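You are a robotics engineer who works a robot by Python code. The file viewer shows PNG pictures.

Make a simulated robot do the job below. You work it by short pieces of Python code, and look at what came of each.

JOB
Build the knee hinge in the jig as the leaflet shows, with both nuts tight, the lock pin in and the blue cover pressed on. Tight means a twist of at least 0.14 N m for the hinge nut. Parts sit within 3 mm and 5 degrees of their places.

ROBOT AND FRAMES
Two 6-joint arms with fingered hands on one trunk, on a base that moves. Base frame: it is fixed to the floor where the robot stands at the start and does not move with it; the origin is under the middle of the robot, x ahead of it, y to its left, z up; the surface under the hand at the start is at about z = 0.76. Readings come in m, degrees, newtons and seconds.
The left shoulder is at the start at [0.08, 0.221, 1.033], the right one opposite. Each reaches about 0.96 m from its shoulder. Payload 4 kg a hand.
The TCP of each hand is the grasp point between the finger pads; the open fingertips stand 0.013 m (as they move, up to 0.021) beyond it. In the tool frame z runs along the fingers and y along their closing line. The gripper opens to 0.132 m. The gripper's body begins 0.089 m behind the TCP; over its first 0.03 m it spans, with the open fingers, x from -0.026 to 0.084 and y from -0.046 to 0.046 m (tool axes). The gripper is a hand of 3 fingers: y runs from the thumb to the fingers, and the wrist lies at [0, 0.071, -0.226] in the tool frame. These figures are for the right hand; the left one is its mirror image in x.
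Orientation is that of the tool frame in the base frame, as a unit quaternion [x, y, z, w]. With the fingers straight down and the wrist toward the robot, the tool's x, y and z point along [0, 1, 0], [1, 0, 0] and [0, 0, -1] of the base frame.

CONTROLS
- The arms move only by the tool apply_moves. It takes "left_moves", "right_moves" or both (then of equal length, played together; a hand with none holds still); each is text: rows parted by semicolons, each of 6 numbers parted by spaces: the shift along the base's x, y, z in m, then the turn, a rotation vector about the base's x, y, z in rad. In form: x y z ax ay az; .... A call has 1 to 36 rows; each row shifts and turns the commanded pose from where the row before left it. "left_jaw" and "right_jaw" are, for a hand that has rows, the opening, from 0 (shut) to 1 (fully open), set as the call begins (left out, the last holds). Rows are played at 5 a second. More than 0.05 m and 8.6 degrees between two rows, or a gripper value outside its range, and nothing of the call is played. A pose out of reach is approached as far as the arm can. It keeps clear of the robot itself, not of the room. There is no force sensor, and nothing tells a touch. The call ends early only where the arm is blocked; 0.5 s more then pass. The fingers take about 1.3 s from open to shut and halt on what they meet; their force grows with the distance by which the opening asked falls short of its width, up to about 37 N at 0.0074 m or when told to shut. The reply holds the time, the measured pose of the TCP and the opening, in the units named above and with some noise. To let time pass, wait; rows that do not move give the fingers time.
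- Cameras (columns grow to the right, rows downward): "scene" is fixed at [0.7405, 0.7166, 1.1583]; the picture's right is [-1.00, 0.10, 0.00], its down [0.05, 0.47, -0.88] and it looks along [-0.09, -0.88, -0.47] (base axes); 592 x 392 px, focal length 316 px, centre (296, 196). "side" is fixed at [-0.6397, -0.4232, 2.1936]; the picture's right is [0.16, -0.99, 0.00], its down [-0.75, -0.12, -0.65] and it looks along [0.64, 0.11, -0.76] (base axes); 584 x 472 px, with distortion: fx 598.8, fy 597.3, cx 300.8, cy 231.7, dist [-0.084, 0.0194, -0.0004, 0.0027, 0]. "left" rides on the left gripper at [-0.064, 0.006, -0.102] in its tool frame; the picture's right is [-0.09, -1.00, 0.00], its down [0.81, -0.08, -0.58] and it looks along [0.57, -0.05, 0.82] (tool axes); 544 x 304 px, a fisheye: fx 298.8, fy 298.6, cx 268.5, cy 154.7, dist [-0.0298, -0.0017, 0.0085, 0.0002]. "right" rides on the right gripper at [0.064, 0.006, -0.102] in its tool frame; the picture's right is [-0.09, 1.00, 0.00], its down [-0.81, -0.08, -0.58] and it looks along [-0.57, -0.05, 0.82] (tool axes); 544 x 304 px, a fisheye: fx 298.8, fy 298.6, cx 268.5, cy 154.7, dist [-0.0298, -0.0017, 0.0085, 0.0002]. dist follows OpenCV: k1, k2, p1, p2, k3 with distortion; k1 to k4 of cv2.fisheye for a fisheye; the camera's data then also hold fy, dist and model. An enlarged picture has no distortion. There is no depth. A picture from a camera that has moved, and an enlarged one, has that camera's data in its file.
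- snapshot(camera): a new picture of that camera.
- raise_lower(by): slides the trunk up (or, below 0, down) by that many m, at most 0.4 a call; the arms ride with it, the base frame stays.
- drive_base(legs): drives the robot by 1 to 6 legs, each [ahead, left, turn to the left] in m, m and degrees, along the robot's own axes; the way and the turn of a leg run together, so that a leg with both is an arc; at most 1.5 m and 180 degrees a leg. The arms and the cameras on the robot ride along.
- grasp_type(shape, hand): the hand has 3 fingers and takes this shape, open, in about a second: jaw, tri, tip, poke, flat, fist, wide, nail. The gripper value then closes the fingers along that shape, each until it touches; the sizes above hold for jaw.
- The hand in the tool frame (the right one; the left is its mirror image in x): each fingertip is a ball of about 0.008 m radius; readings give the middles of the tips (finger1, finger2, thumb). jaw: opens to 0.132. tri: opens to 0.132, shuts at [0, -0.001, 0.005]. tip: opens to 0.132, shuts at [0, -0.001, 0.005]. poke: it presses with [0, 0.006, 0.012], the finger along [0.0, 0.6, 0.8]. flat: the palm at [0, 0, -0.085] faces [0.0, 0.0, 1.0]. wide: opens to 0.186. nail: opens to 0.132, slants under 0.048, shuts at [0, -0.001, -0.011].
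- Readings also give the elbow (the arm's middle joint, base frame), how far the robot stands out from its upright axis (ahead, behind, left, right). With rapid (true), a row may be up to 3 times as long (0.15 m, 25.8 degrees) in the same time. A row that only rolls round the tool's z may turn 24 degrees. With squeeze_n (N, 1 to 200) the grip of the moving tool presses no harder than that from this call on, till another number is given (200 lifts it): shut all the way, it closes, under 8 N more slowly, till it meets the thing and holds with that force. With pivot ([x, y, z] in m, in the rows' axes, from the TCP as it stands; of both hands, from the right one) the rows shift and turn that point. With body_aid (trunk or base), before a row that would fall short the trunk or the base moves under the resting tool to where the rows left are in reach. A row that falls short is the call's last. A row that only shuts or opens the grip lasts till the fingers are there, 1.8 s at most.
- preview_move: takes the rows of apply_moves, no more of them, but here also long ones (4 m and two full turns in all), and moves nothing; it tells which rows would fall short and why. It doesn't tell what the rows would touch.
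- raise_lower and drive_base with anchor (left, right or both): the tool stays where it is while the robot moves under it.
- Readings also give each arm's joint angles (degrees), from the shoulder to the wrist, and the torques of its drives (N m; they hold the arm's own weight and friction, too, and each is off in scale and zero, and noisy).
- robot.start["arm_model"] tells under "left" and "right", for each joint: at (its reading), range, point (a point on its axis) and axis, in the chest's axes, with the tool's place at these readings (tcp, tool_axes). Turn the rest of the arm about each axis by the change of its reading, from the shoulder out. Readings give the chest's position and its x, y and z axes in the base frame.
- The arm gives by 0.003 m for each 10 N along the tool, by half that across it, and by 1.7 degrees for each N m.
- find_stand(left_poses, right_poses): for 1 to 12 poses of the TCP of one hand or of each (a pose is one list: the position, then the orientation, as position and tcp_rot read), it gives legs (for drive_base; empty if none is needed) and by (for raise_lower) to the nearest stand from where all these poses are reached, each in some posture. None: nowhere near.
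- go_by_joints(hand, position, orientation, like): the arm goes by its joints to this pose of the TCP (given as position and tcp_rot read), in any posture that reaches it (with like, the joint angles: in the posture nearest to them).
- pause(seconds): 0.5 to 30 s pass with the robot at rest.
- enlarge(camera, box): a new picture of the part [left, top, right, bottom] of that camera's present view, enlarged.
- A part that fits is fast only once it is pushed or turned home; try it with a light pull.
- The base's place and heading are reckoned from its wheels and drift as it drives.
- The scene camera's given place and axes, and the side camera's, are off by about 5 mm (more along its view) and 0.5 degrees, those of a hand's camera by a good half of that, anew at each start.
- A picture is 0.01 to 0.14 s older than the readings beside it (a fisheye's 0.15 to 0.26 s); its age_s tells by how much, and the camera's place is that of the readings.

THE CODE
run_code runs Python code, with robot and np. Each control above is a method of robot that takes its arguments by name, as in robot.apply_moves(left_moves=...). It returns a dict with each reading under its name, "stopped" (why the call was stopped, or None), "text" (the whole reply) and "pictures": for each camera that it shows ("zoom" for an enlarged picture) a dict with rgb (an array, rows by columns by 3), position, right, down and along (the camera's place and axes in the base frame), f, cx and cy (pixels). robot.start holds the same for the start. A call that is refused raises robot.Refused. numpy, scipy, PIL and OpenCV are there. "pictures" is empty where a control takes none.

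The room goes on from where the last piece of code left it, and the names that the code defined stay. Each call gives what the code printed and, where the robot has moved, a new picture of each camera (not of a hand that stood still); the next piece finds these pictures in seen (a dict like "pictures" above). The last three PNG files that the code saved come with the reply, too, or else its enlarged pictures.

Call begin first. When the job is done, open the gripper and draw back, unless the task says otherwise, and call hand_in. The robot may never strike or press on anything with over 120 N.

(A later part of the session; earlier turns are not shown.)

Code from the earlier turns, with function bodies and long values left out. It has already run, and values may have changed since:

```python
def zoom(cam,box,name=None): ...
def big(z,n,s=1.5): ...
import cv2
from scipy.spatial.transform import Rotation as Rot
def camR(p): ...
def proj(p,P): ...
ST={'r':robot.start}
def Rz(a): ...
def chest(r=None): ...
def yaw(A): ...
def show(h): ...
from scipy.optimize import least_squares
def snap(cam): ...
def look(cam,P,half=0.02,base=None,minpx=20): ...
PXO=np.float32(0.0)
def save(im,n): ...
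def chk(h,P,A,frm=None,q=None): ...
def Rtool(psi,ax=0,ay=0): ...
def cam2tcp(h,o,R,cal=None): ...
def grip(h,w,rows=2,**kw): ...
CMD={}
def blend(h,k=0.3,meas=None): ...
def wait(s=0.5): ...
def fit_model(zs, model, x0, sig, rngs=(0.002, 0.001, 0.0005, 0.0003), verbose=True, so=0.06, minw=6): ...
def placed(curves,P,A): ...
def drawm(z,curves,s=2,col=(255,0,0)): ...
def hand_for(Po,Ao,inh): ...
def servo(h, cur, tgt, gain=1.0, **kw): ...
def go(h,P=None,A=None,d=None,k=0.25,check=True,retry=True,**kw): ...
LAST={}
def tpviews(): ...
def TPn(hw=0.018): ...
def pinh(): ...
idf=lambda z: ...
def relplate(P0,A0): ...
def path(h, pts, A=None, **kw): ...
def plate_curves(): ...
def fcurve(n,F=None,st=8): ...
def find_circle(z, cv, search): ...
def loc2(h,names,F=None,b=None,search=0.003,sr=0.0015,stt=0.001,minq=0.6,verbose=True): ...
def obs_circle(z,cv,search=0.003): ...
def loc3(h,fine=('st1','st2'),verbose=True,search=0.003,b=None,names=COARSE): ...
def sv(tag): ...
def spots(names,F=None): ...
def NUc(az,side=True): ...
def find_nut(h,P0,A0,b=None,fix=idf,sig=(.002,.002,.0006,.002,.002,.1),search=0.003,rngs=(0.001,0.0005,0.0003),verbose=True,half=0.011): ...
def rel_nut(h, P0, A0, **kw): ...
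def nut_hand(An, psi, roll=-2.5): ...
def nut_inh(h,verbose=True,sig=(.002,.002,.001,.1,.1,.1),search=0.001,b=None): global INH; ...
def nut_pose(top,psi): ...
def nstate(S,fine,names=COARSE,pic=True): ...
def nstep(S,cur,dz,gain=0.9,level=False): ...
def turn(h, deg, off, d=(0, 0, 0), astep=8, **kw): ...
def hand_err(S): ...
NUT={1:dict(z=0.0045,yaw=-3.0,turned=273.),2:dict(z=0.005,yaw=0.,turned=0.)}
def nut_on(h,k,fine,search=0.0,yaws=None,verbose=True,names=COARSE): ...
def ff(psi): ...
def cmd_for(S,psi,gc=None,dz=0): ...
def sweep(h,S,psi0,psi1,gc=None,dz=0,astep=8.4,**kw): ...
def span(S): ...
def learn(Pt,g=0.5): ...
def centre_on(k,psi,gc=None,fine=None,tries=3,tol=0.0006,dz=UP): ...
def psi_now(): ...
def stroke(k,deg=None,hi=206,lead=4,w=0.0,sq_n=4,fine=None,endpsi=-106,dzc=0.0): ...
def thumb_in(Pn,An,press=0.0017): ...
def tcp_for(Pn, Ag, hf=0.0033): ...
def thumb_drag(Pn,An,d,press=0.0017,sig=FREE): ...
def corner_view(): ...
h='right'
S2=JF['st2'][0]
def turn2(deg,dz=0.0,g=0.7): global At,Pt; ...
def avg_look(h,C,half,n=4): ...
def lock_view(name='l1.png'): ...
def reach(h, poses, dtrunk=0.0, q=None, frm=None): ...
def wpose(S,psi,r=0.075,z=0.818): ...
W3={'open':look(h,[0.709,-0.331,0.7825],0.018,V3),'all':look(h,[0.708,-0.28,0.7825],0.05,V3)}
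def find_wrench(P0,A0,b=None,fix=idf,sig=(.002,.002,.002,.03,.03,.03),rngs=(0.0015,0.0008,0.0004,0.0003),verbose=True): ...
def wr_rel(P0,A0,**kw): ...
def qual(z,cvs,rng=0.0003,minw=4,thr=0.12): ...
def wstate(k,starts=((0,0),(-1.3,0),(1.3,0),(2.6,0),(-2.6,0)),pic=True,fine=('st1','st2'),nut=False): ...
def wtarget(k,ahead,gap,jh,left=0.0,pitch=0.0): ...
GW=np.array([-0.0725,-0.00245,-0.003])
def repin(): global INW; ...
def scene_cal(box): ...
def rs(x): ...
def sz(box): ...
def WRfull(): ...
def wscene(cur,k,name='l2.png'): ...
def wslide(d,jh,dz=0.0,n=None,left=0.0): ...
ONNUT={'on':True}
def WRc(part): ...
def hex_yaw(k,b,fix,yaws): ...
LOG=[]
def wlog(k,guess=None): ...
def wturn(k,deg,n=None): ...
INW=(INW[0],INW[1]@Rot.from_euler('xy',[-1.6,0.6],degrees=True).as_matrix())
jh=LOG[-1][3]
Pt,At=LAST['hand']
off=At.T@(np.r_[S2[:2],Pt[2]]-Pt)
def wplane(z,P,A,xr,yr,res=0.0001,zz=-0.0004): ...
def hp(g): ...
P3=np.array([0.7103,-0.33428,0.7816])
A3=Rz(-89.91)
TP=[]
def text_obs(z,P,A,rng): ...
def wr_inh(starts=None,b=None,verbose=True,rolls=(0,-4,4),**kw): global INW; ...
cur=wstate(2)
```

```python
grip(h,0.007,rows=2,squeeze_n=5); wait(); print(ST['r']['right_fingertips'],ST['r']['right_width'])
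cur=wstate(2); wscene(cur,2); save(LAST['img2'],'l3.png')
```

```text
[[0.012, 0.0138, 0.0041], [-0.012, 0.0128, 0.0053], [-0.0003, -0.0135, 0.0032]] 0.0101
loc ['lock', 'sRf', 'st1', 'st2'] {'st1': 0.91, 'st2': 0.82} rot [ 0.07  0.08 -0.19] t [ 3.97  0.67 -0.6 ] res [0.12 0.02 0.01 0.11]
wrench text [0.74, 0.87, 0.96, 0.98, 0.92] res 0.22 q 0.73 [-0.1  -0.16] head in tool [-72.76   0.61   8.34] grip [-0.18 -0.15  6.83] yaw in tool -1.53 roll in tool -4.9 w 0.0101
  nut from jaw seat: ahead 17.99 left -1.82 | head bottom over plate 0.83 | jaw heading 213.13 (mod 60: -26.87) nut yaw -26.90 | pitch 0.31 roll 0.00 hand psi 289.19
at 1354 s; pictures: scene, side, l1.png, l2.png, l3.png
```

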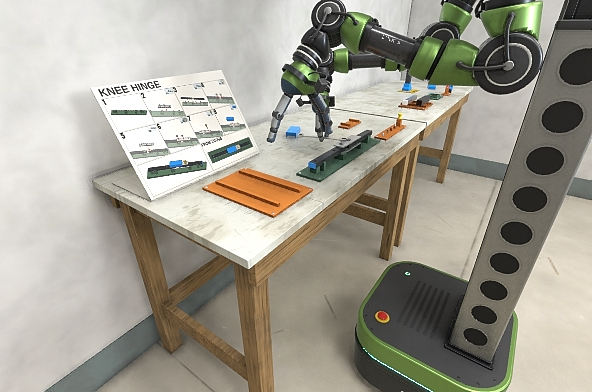

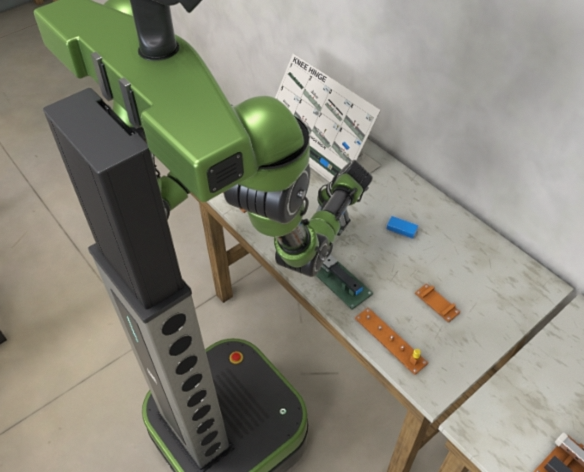

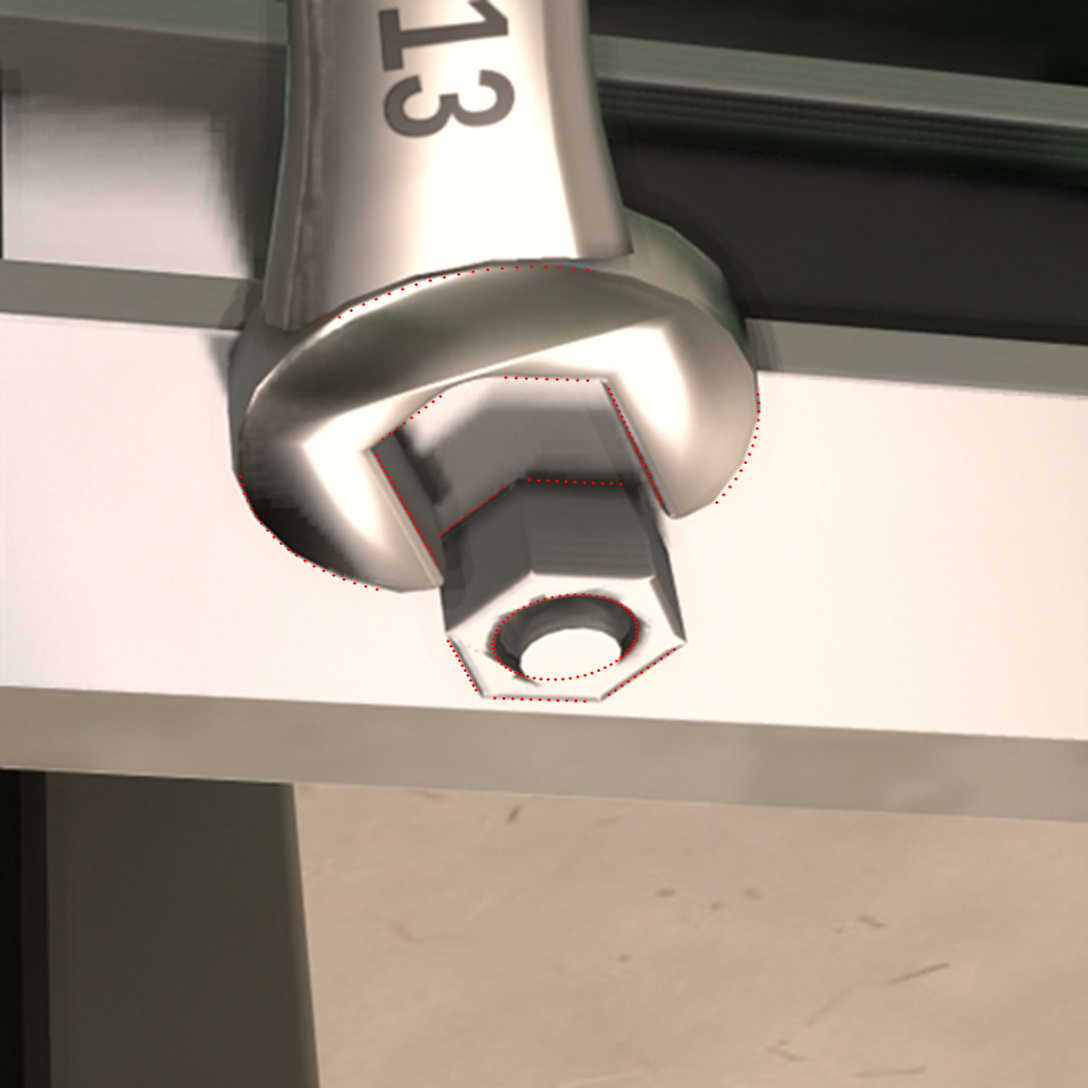

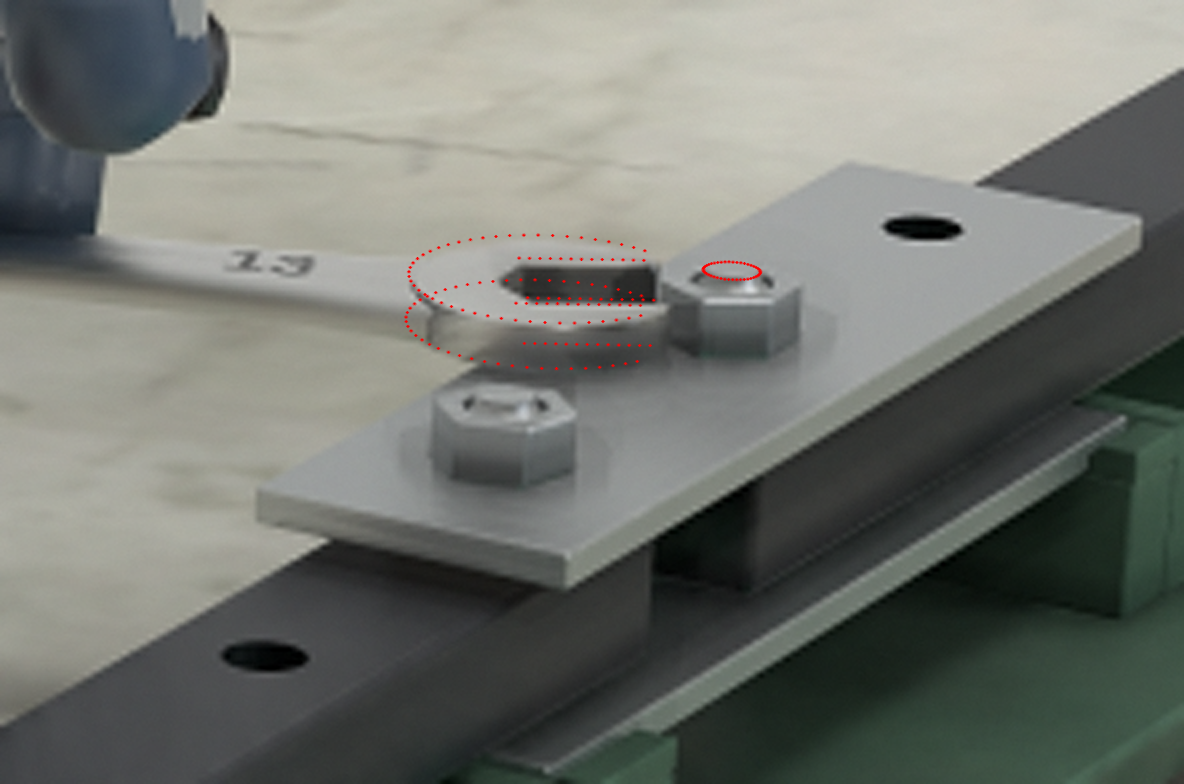

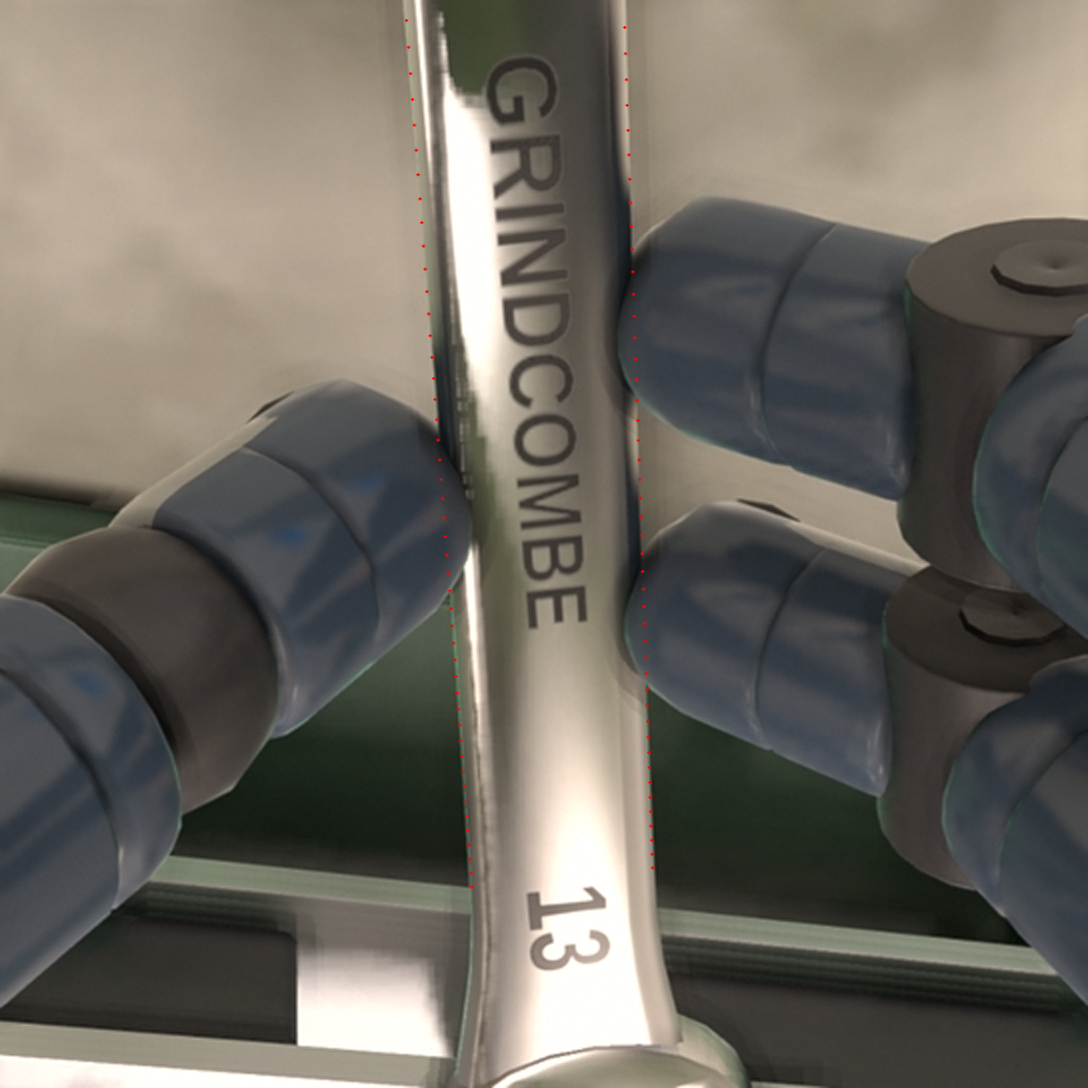

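```python
for i in range(2):
    wait(1.5); wr_inh(); print(ST['r']['right_fingertips'])
# what a sideways force of 5 N at the grip would show in the drives
q=np.array(ST['r']['right_joint angles'],float); c,C=chest()
```

```text
wrench text [0.75, 0.87, 0.96, 0.98, 0.91] res 0.22 q 0.69 [-0.19 -0.18] head in tool [-72.73   0.63   8.3 ] grip [-0.15 -0.14  6.74] yaw in tool -1.53 roll in tool -5.1 w 0.0101
[[0.012, 0.0138, 0.0041], [-0.012, 0.0128, 0.0053], [-0.0003, -0.0135, 0.0032]]
wrench text [0.74, 0.87, 0.96, 0.98, 0.92] res 0.21 q 0.70 [-0.19 -0.18] head in tool [-72.73   0.64   8.26] grip [-0.14 -0.13  6.74] yaw in tool -1.52 roll in tool -5.1 w 0.0101
[[0.012, 0.0138, 0.0041], [-0.012, 0.0128, 0.0053], [-0.0003, -0.0135, 0.0032]]
at 1357 s; pictures: scene, side, 4418_zoom.png, 4421_zoom.png, 4422_zoom.png
```

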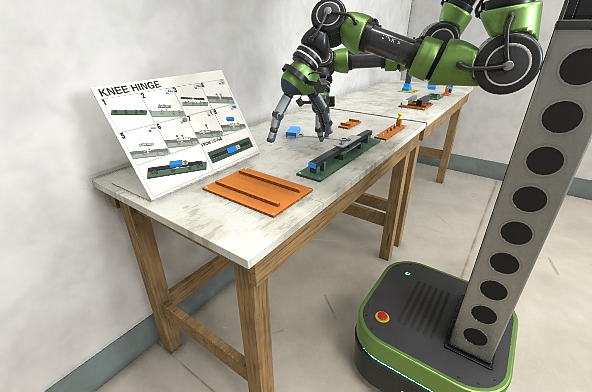

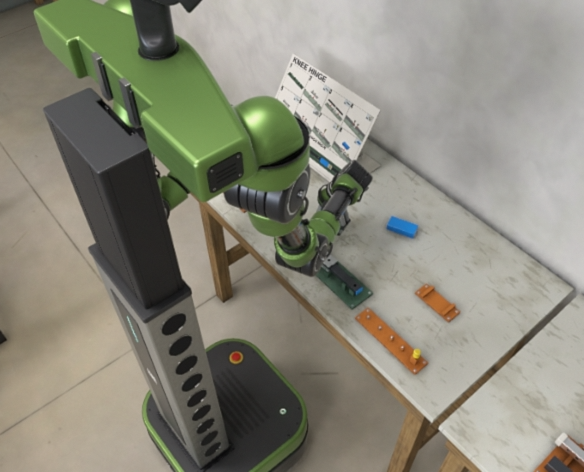

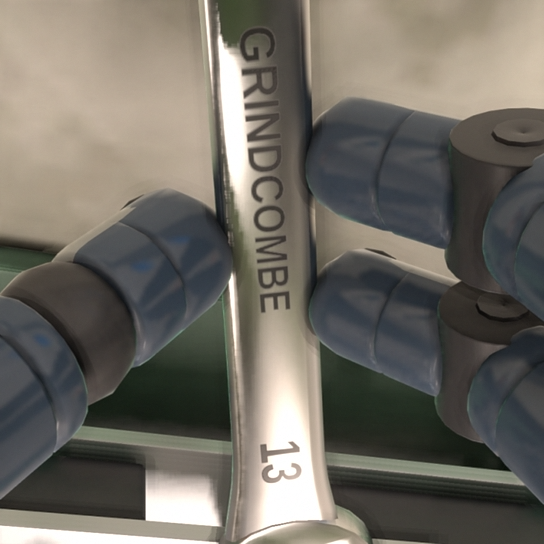

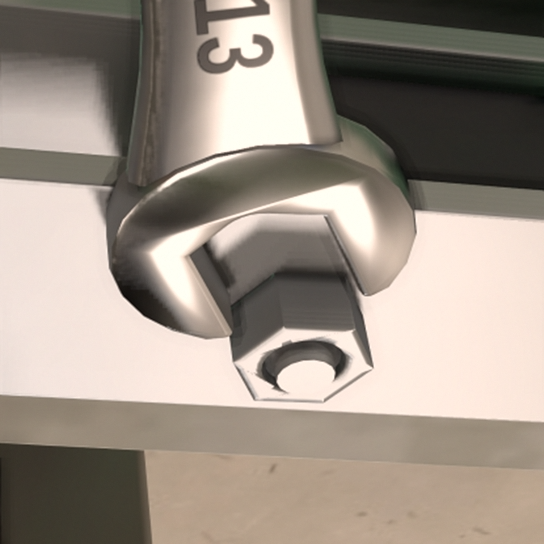

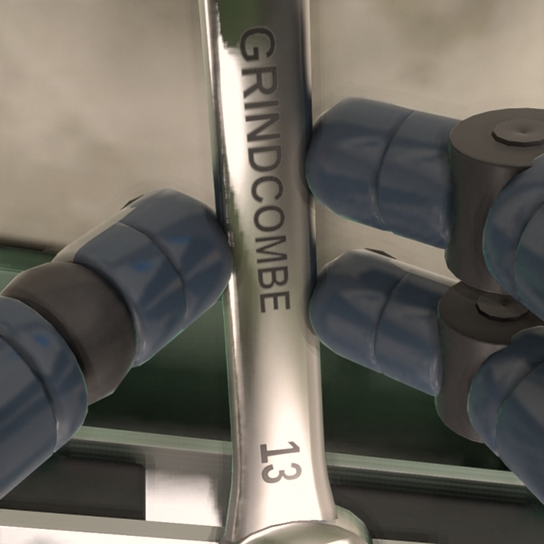

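```python
blend(h,1.0); P,A=CMD[h]; path(h,[(P+[0.002,0.001,0.006],3),(P+[0.006,0.003,0.022],4)]); wait(); wr_inh()
P,A=CMD[h]; A1=Rz(-90-yaw(A))@A; T=np.array([0.696,-0.262,0.838]); print(chk(h,T,A1))
path(h,[(T,24)],A=A1); P,A=CMD[h]; path(h,[(np.array([0.707,-0.262,0.808]),6)]); wait(); wr_inh(); show(h); print(chest()[0][2])
Ph,Ah=hand_for(np.array([0.7103,-0.3343,0.7816+0.018]),Rz(-90),INW); print(Ph,yaw(Ah),Ah[:,2],chk(h,Ph,Ah))
save(LAST['img2'],'l3.png')
```

```text
wrench text [0.74, 0.85, 0.95, 0.98, 0.94] res 0.17 q 0.75 [-0.2  -0.21] head in tool [-72.78   0.65   8.29] grip [-0.2  -0.09  6.84] yaw in tool -1.51 roll in tool -4.0 w 0.0101
(np.float64(14.2), array([  20.1,   22.7,    0. ,   63.1,   32.4, -100.6,   73.9]), np.float64(1.105))
wrench text [0.88, 0.98, 0.99, 0.99, 0.97] res 0.06 q 0.53 [-0.19 -0.33] head in tool [-72.63   0.68  10.57] grip [-0.12 -0.18  7.12] yaw in tool -1.52 roll in tool -6.8 w 0.0101
right P [ 0.7075 -0.2627  0.8075] psi 269.75 z-axis [-0.0609 -0.0886 -0.9942] w 0.0101 q [19.7, 25.3, 0.0, 54.3, 32.0, -94.3, 70.7] t 1367.4
1.4622
[ 0.7072 -0.2611  0.8037] 1.528614861145642 [ 0.119  -0.0844 -0.9893] (np.float64(5.8), array([  11.3,   28.5,    0. ,   48.1,  -11. , -108.4,  -10.6]), np.float64(1.146))
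at 1367 s; pictures: scene, right, side, l3.png
```

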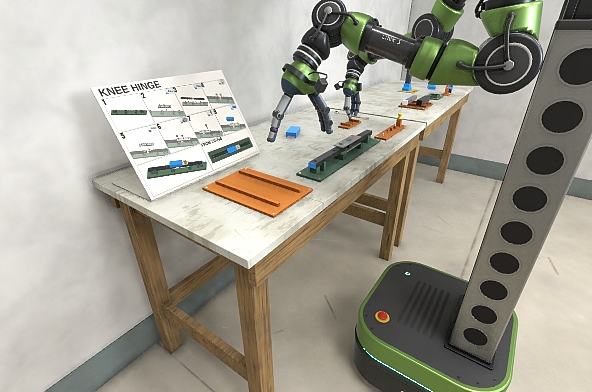

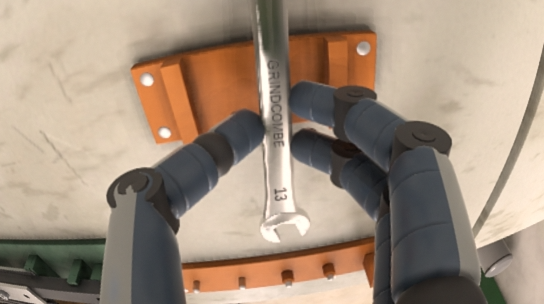

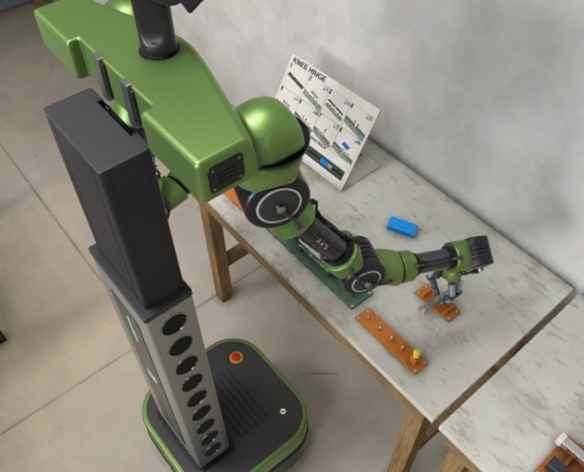

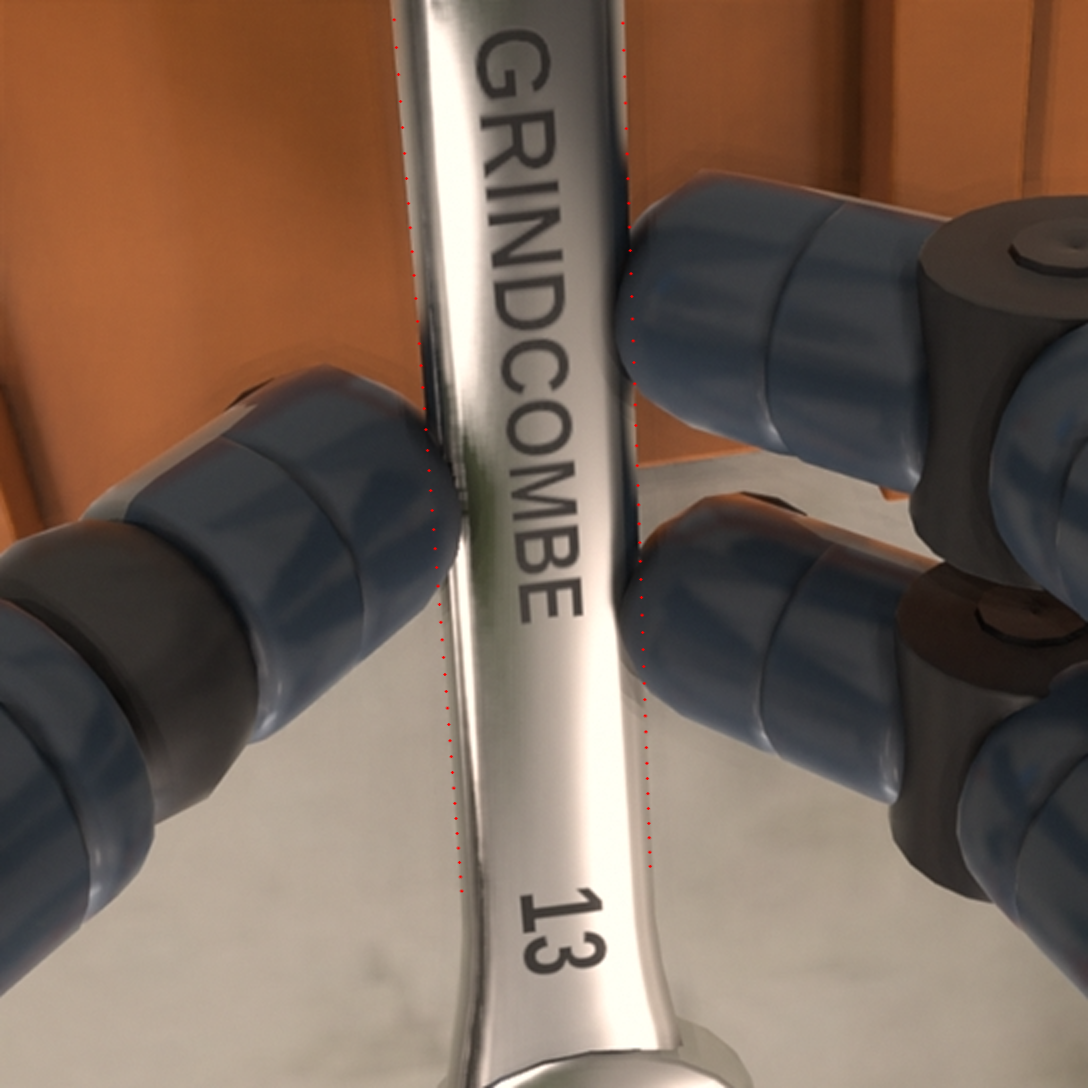

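```python
turn(h,91,(0,0,0),astep=5); wait(); wr_inh(); show(h)
P,A,Pt,At,ql=wr_inh(verbose=False)
Gt=np.array([0.7077,-0.2615,0.7786+0.007]); Atg=Rz(-90)@Rot.from_euler('xy',[-1.0,1.0],degrees=True).as_matrix()
servo(h,(P+A@GW,A),(Gt,Atg),n=4); wait(); P,A,Pt,At,ql=wr_inh(); print(P+A@GW,np.degrees(A[2,:2]),np.degrees(np.arctan2(A[1,0],A[0,0])),chest()[0][2]); big(zoom('scene',[339,112,363,130]),'l3.png',1.6)
```

```text
wrench text [0.91, 0.99, 0.99, 0.99, 0.96] res 0.04 q 0.77 [-0.08 -0.08] head in tool [-72.49   0.73  11.88] grip [-0.04 -0.09  7.23] yaw in tool -1.52 roll in tool -5.7 w 0.0101
right P [ 0.7068 -0.2616  0.8076] psi 0.89 z-axis [ 0.083  -0.0591 -0.9948] w 0.0101 q [11.9, 29.7, 0.0, 47.1, -10.3, -110.5, -11.5] t 1372.2
wrench text [0.91, 0.99, 1.0, 1.0, 0.97] res 0.02 q 0.88 [-0.23 -0.1 ] head in tool [-72.51   0.77  11.88] grip [-0.06 -0.06  7.21] yaw in tool -1.50 roll in tool -5.5 w 0.0101
[ 0.7079 -0.2615  0.7851] [-1.2038 -0.448 ] -90.07493947155552 1.4622
at 1374 s; pictures: scene, right, side, l3.png
```

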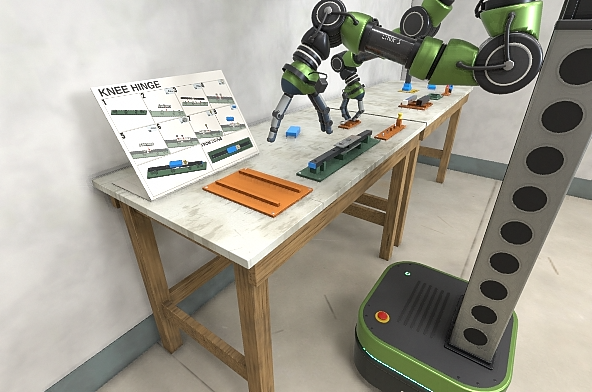

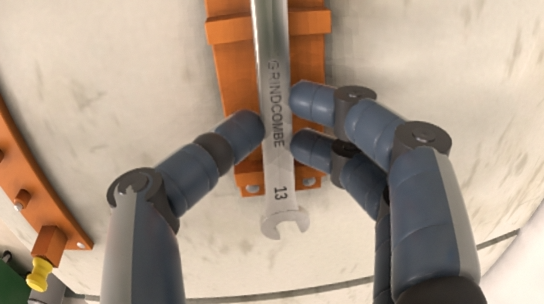

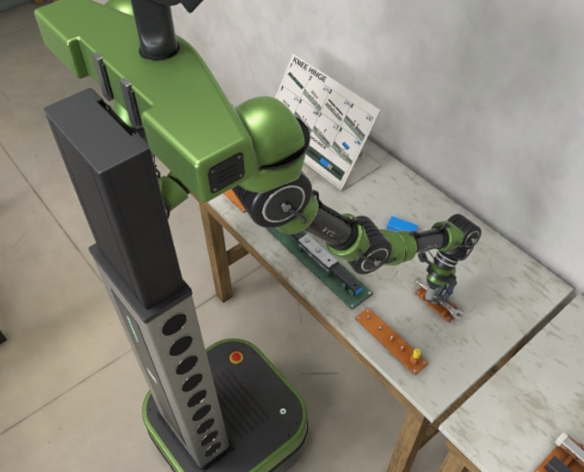

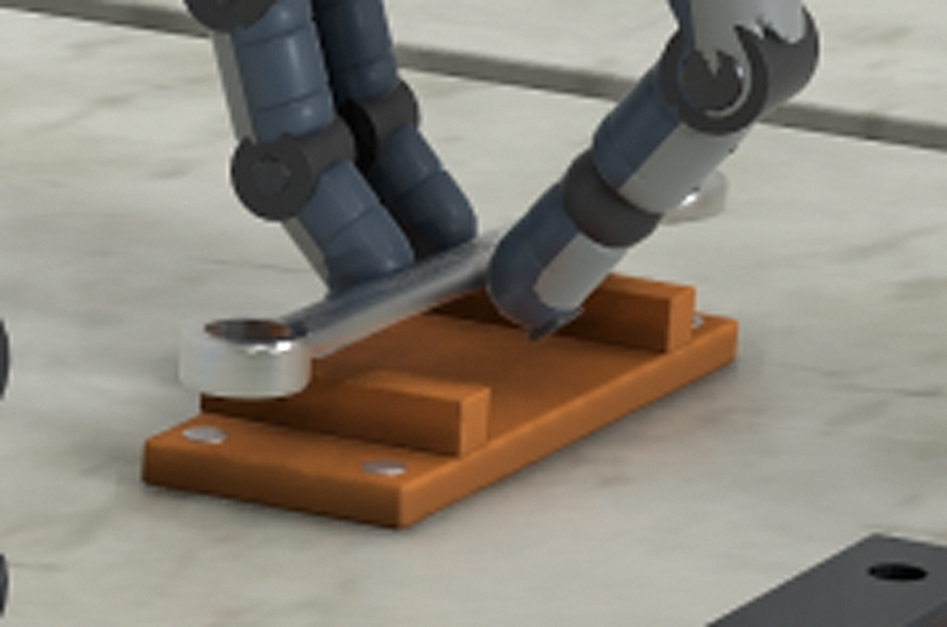

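```python
P,A=CMD[h]; path(h,[(P+[0,0.003,-0.0068],5)]); wait(); wr_inh()
grip(h,0.020,rows=2); wait(); P,A,Pt,At,ql=wr_inh(); print(P,np.degrees(A[2,:2]),np.degrees(np.arctan2(A[1,0],A[0,0])))
GW=np.array([-0.0685,-0.00245,-0.003])
def regrip_pose(zt=0.0045,ax=-4.0):
    P,A,Pt,At,ql=wr_inh(verbose=False); hd=np.degrees(np.arctan2(A[1,0],A[0,0])); Ag=Rtool(hd+90,ax); Pg=P+A@GW-Ag@[0,0,zt]
    global INW
    go(h,CMD[h][0]+(Pg-Pt),Ag@At.T@CMD[h][1],k=0,n=2); wait(1.0); b=snap(h); Pt,At=cam2tcp(h,b['position'],camR(b)); INW=(At.T@(P-Pt),At.T@A)
    P,A,Pt,At,ql=wr_inh(b=b); print('  tcp',Pt,'chest',chest()[0][2],ST['r']['right_fingertips'])
regrip_pose(); big(zoom('scene',[339,112,363,130]),'l3.png',1.6)
```

```text
wrench text [0.89, 0.98, 0.98, 0.99, 0.96] res 0.07 q 0.92 [-0.19 -0.14] head in tool [-72.71   1.75  10.11] grip [-0.19  0.66  6.93] yaw in tool -1.42 roll in tool -9.1 w 0.0114
wrench text [0.91, 0.99, 0.98, 0.99, 0.93] res 0.07 q 0.86 [-0.22 -0.12] head in tool [-72.54   1.53  10.22] grip [-0.02  0.56  6.91] yaw in tool -1.41 roll in tool -6.2 w 0.0219
[ 0.7086 -0.3302  0.7813] [-0.0286 -1.2772] -90.12724984754664
wrench text [0.94, 0.99, 1.0, 1.0, 0.97] res 0.03 q 0.90 [-0.24 -0.1 ] head in tool [-68.6    2.65   2.76] grip [-0.09  0.12  5.27] yaw in tool -0.13 roll in tool -4.8 w 0.0207
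  tcp [ 0.7067 -0.262   0.7819] chest 1.4622 [[0.0127, 0.017, 0.0048], [-0.0123, 0.0178, 0.0055], [0.0002, -0.019, 0.0042]]
at 1380 s; pictures: scene, right, side, l3.png
```

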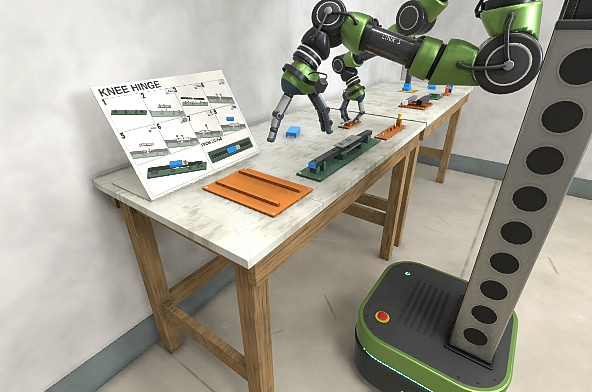

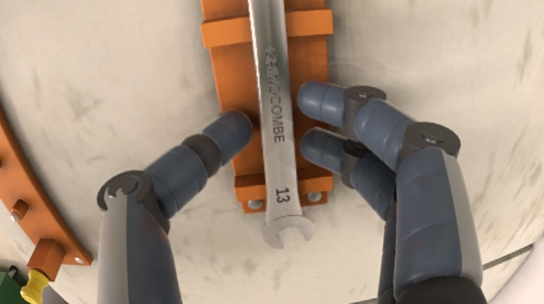

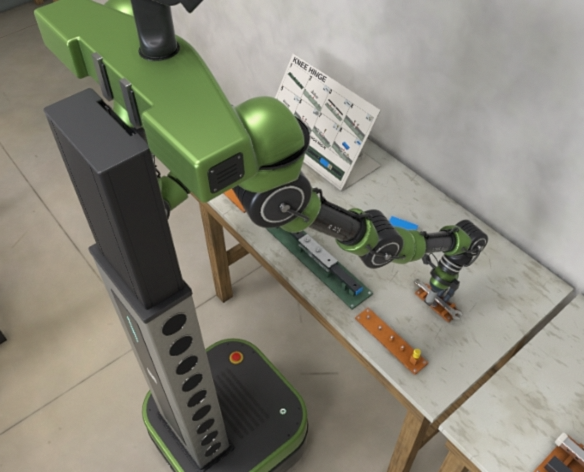

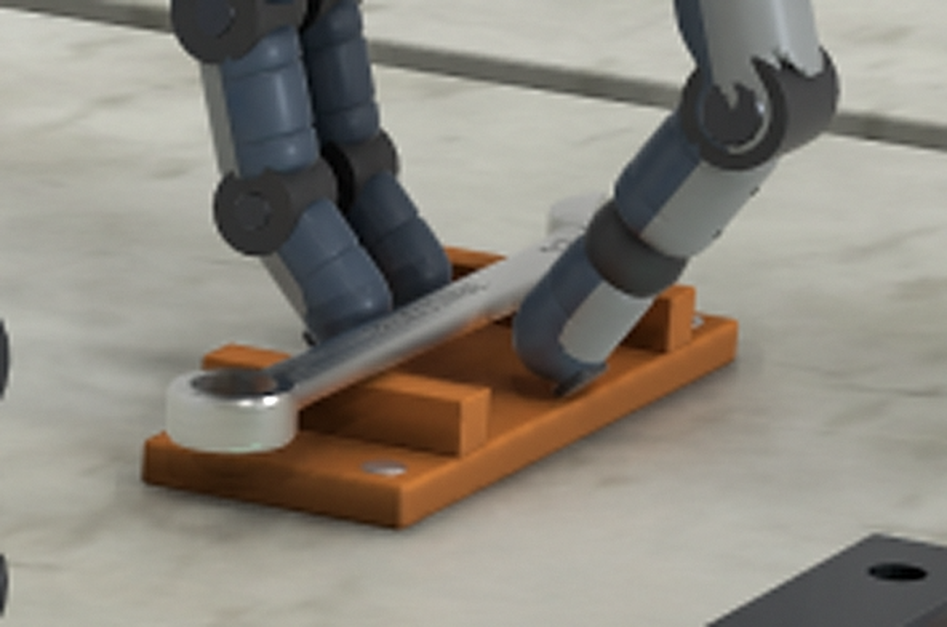

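```python
grip(h,0.0105,rows=2,squeeze_n=5); wait(); wr_inh(); print(ST['r']['right_fingertips'])
grip(h,0.007,rows=2,squeeze_n=5); wait(); wr_inh(); print(ST['r']['right_fingertips'])
P,A=CMD[h]; path(h,[(P+[0,0,0.006],4)]); wait(1.0); wr_inh(); print(ST['r']['right_fingertips']); save(LAST['img2'],'l2.png'); big(zoom('scene',[339,112,363,130]),'l3.png',1.6)
```

```text
wrench text [0.95, 0.99, 1.0, 1.0, 0.98] res 0.04 q 0.96 [-0.17 -0.11] head in tool [-68.8    2.49   2.09] grip [-0.29 -0.08  4.61] yaw in tool -0.15 roll in tool -6.2 w 0.0149
[[0.0127, 0.0138, 0.0041], [-0.0118, 0.0138, 0.0052], [0.0005, -0.0141, 0.0025]]
wrench text [0.95, 0.99, 1.0, 1.0, 0.97] res 0.03 q 0.92 [-0.26 -0.13] head in tool [-68.75   2.53   1.96] grip [-0.24 -0.05  4.47] yaw in tool -0.15 roll in tool -6.1 w 0.0149
[[0.0127, 0.0138, 0.0041], [-0.0118, 0.0138, 0.0052], [0.0005, -0.0141, 0.0025]]
wrench text [0.95, 0.98, 1.0, 1.0, 0.98] res 0.03 q 0.90 [-0.24 -0.14] head in tool [-68.81   2.56   2.16] grip [-0.3  -0.03  4.72] yaw in tool -0.15 roll in tool -6.5 w 0.0148
[[0.0127, 0.0138, 0.0041], [-0.0118, 0.0138, 0.0052], [0.0005, -0.0141, 0.0025]]
at 1385 s; pictures: scene, right, side, l2.png, l3.png
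```

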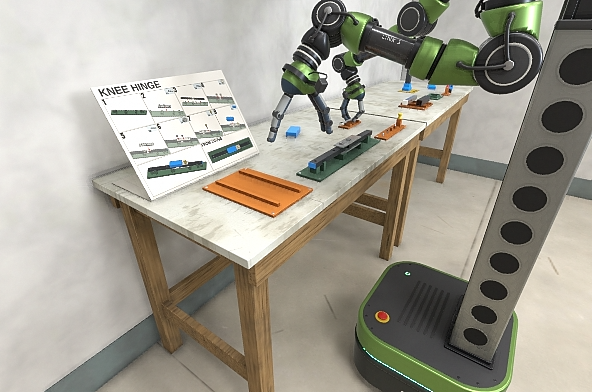

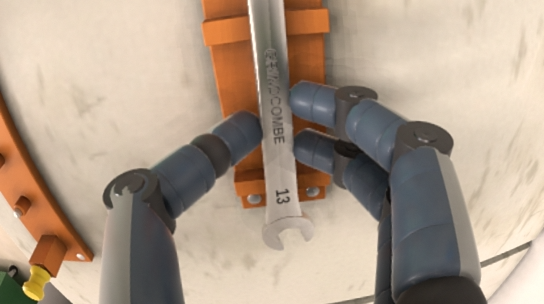

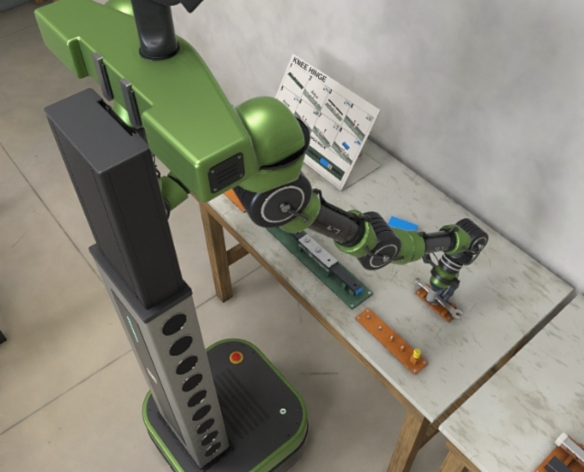

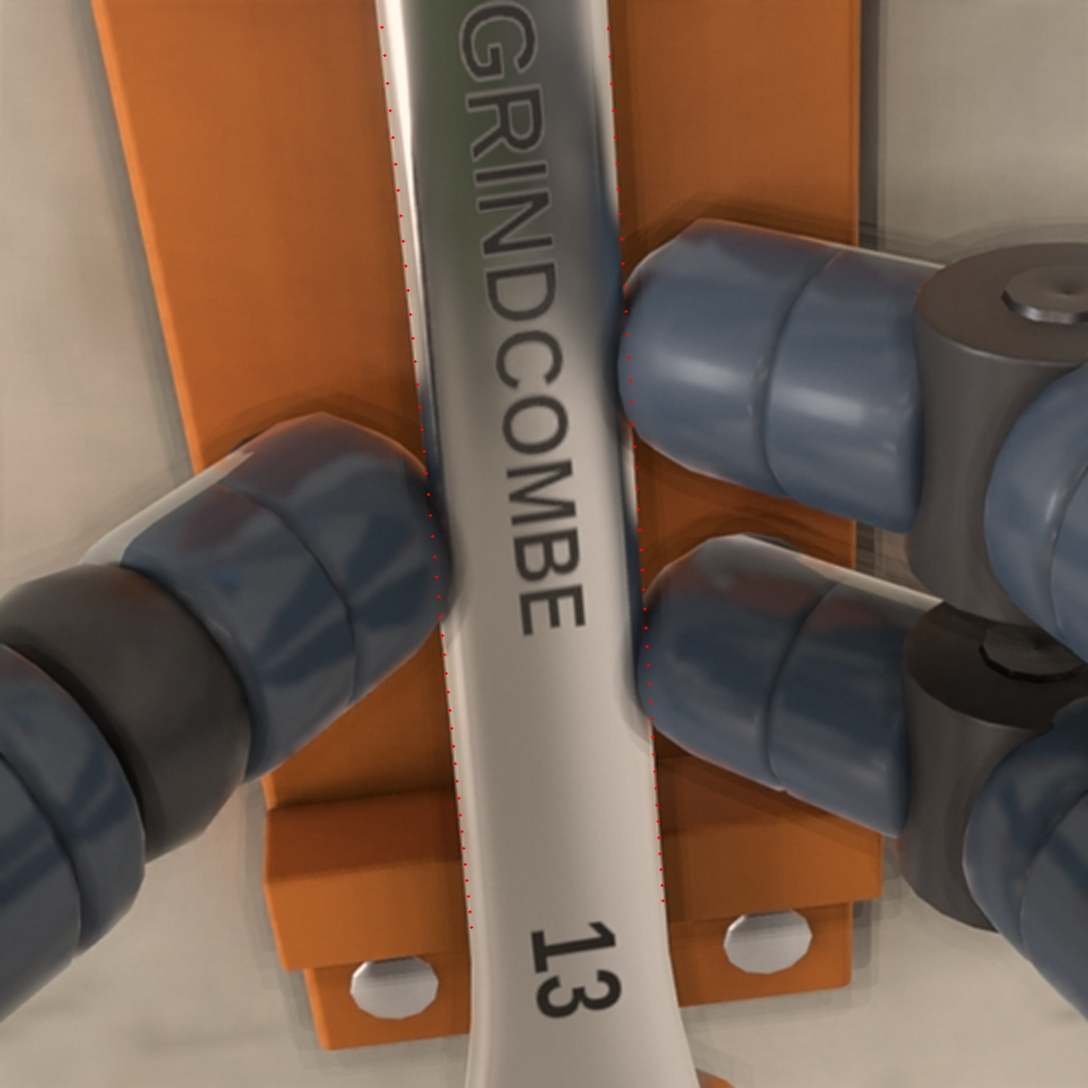

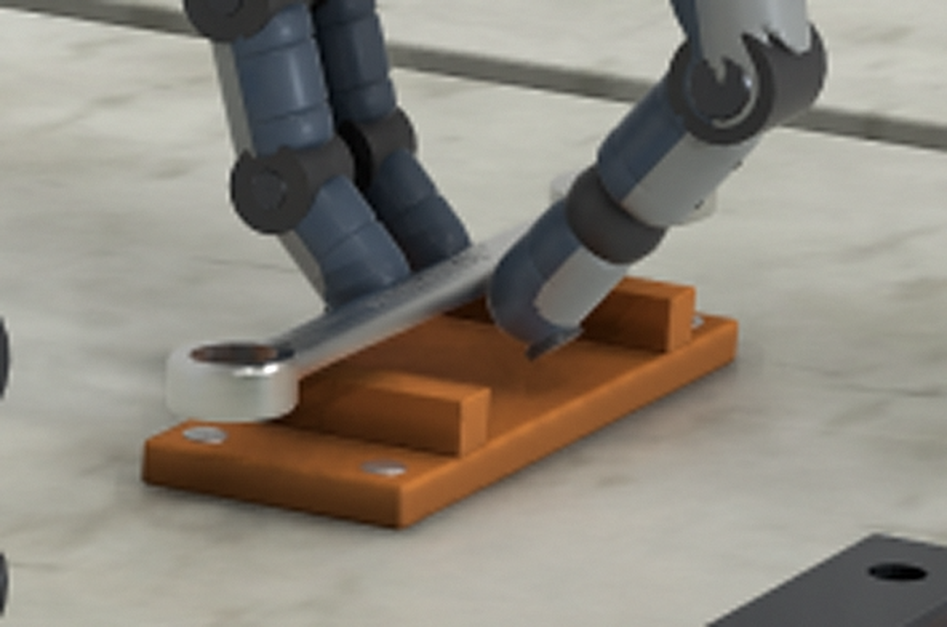

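```python
P,A=CMD[h]; path(h,[(P+[0,0,0.018],4)]); turn(h,-88,(0,0,0),astep=5)
P,A=CMD[h]; path(h,[(P+[-0.01,0,0.028],4)])
Ph,Ah=hand_for(*wtarget(2,0.022,0.018,213.1),INW); print(Ph,chk(h,Ph,Ah)); path(h,[(Ph,24)],A=Ah); wait(); blend(h,0.5)
cur=wstate(2,pic=False)
servo(h,cur,wtarget(2,0.0165,0.004,213.1),n=5); wait(); cur=wstate(2,pic=False)
servo(h,cur,wtarget(2,0.0155,0.0012,213.1),n=3); wait(); cur=wstate(2); wscene(cur,2)
```

```text
[0.6293 0.1107 0.8339] (np.float64(15.4), array([-25.9,  14. ,   0. ,  75.3,  33.2, -84.8,  97. ]), np.float64(1.1))
loc ['lock', 'Lc', 'sRf', 'st1', 'st2'] {'st1': 0.98, 'st2': 0.91} rot [-0.08  0.37  0.04] t [ 3.12  0.88 -1.17] res [0.22 0.04 0.05 0.08 0.04]
wrench text [0.86, 0.87, 0.9, 0.95, 0.91] res 0.06 q 0.72 [-0.2  -0.13] head in tool [-68.77   1.83   2.7 ] grip [-0.26 -0.73  5.39] yaw in tool -0.07 roll in tool -3.8 w 0.0125
  nut from jaw seat: ahead 24.15 left -1.13 | head bottom over plate 15.42 | jaw heading 213.20 (mod 60: -26.80) nut yaw -26.90 | pitch 0.03 roll 2.99 hand psi 287.77
loc ['lock', 'Lc', 'sRf', 'st1', 'st2'] {'st1': 1.0, 'st2': 0.91} rot [-0.18  0.39  0.06] t [ 2.24  1.71 -1.26] res [0.23 0.04 0.05 0.08 0.05]
wrench text [0.88, 0.86, 0.91, 0.95, 0.94] res 0.12 q 0.61 [-0.29 -0.06] head in tool [-68.79   1.87   2.73] grip [-0.28 -0.73  5.42] yaw in tool -0.04 roll in tool -4.1 w 0.0125
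  nut from jaw seat: ahead 15.56 left -0.24 | head bottom over plate 4.32 | jaw heading 213.16 (mod 60: -26.84) nut yaw -26.90 | pitch -0.09 roll -0.13 hand psi 287.70
loc ['lock', 'Lc', 'sRf', 'st1', 'st2'] {'st1': 0.93, 'st2': 0.89} rot [-0.11  0.43 -0.01] t [ 3.35  1.5  -1.82] res [0.22 0.05 0.06 0.08 0.05]
wrench text [0.88, 0.86, 0.91, 0.96, 0.94] res 0.11 q 0.57 [-0.35 -0.  ] head in tool [-68.79   1.87   2.75] grip [-0.28 -0.75  5.41] yaw in tool -0.05 roll in tool -4.6 w 0.0125
  nut from jaw seat: ahead 15.55 left -0.59 | head bottom over plate 1.31 | jaw heading 213.16 (mod 60: -26.84) nut yaw -26.90 | pitch -0.06 roll -0.57 hand psi 287.70
at 1401 s; pictures: scene, right, side, l1.png, l2.png
```

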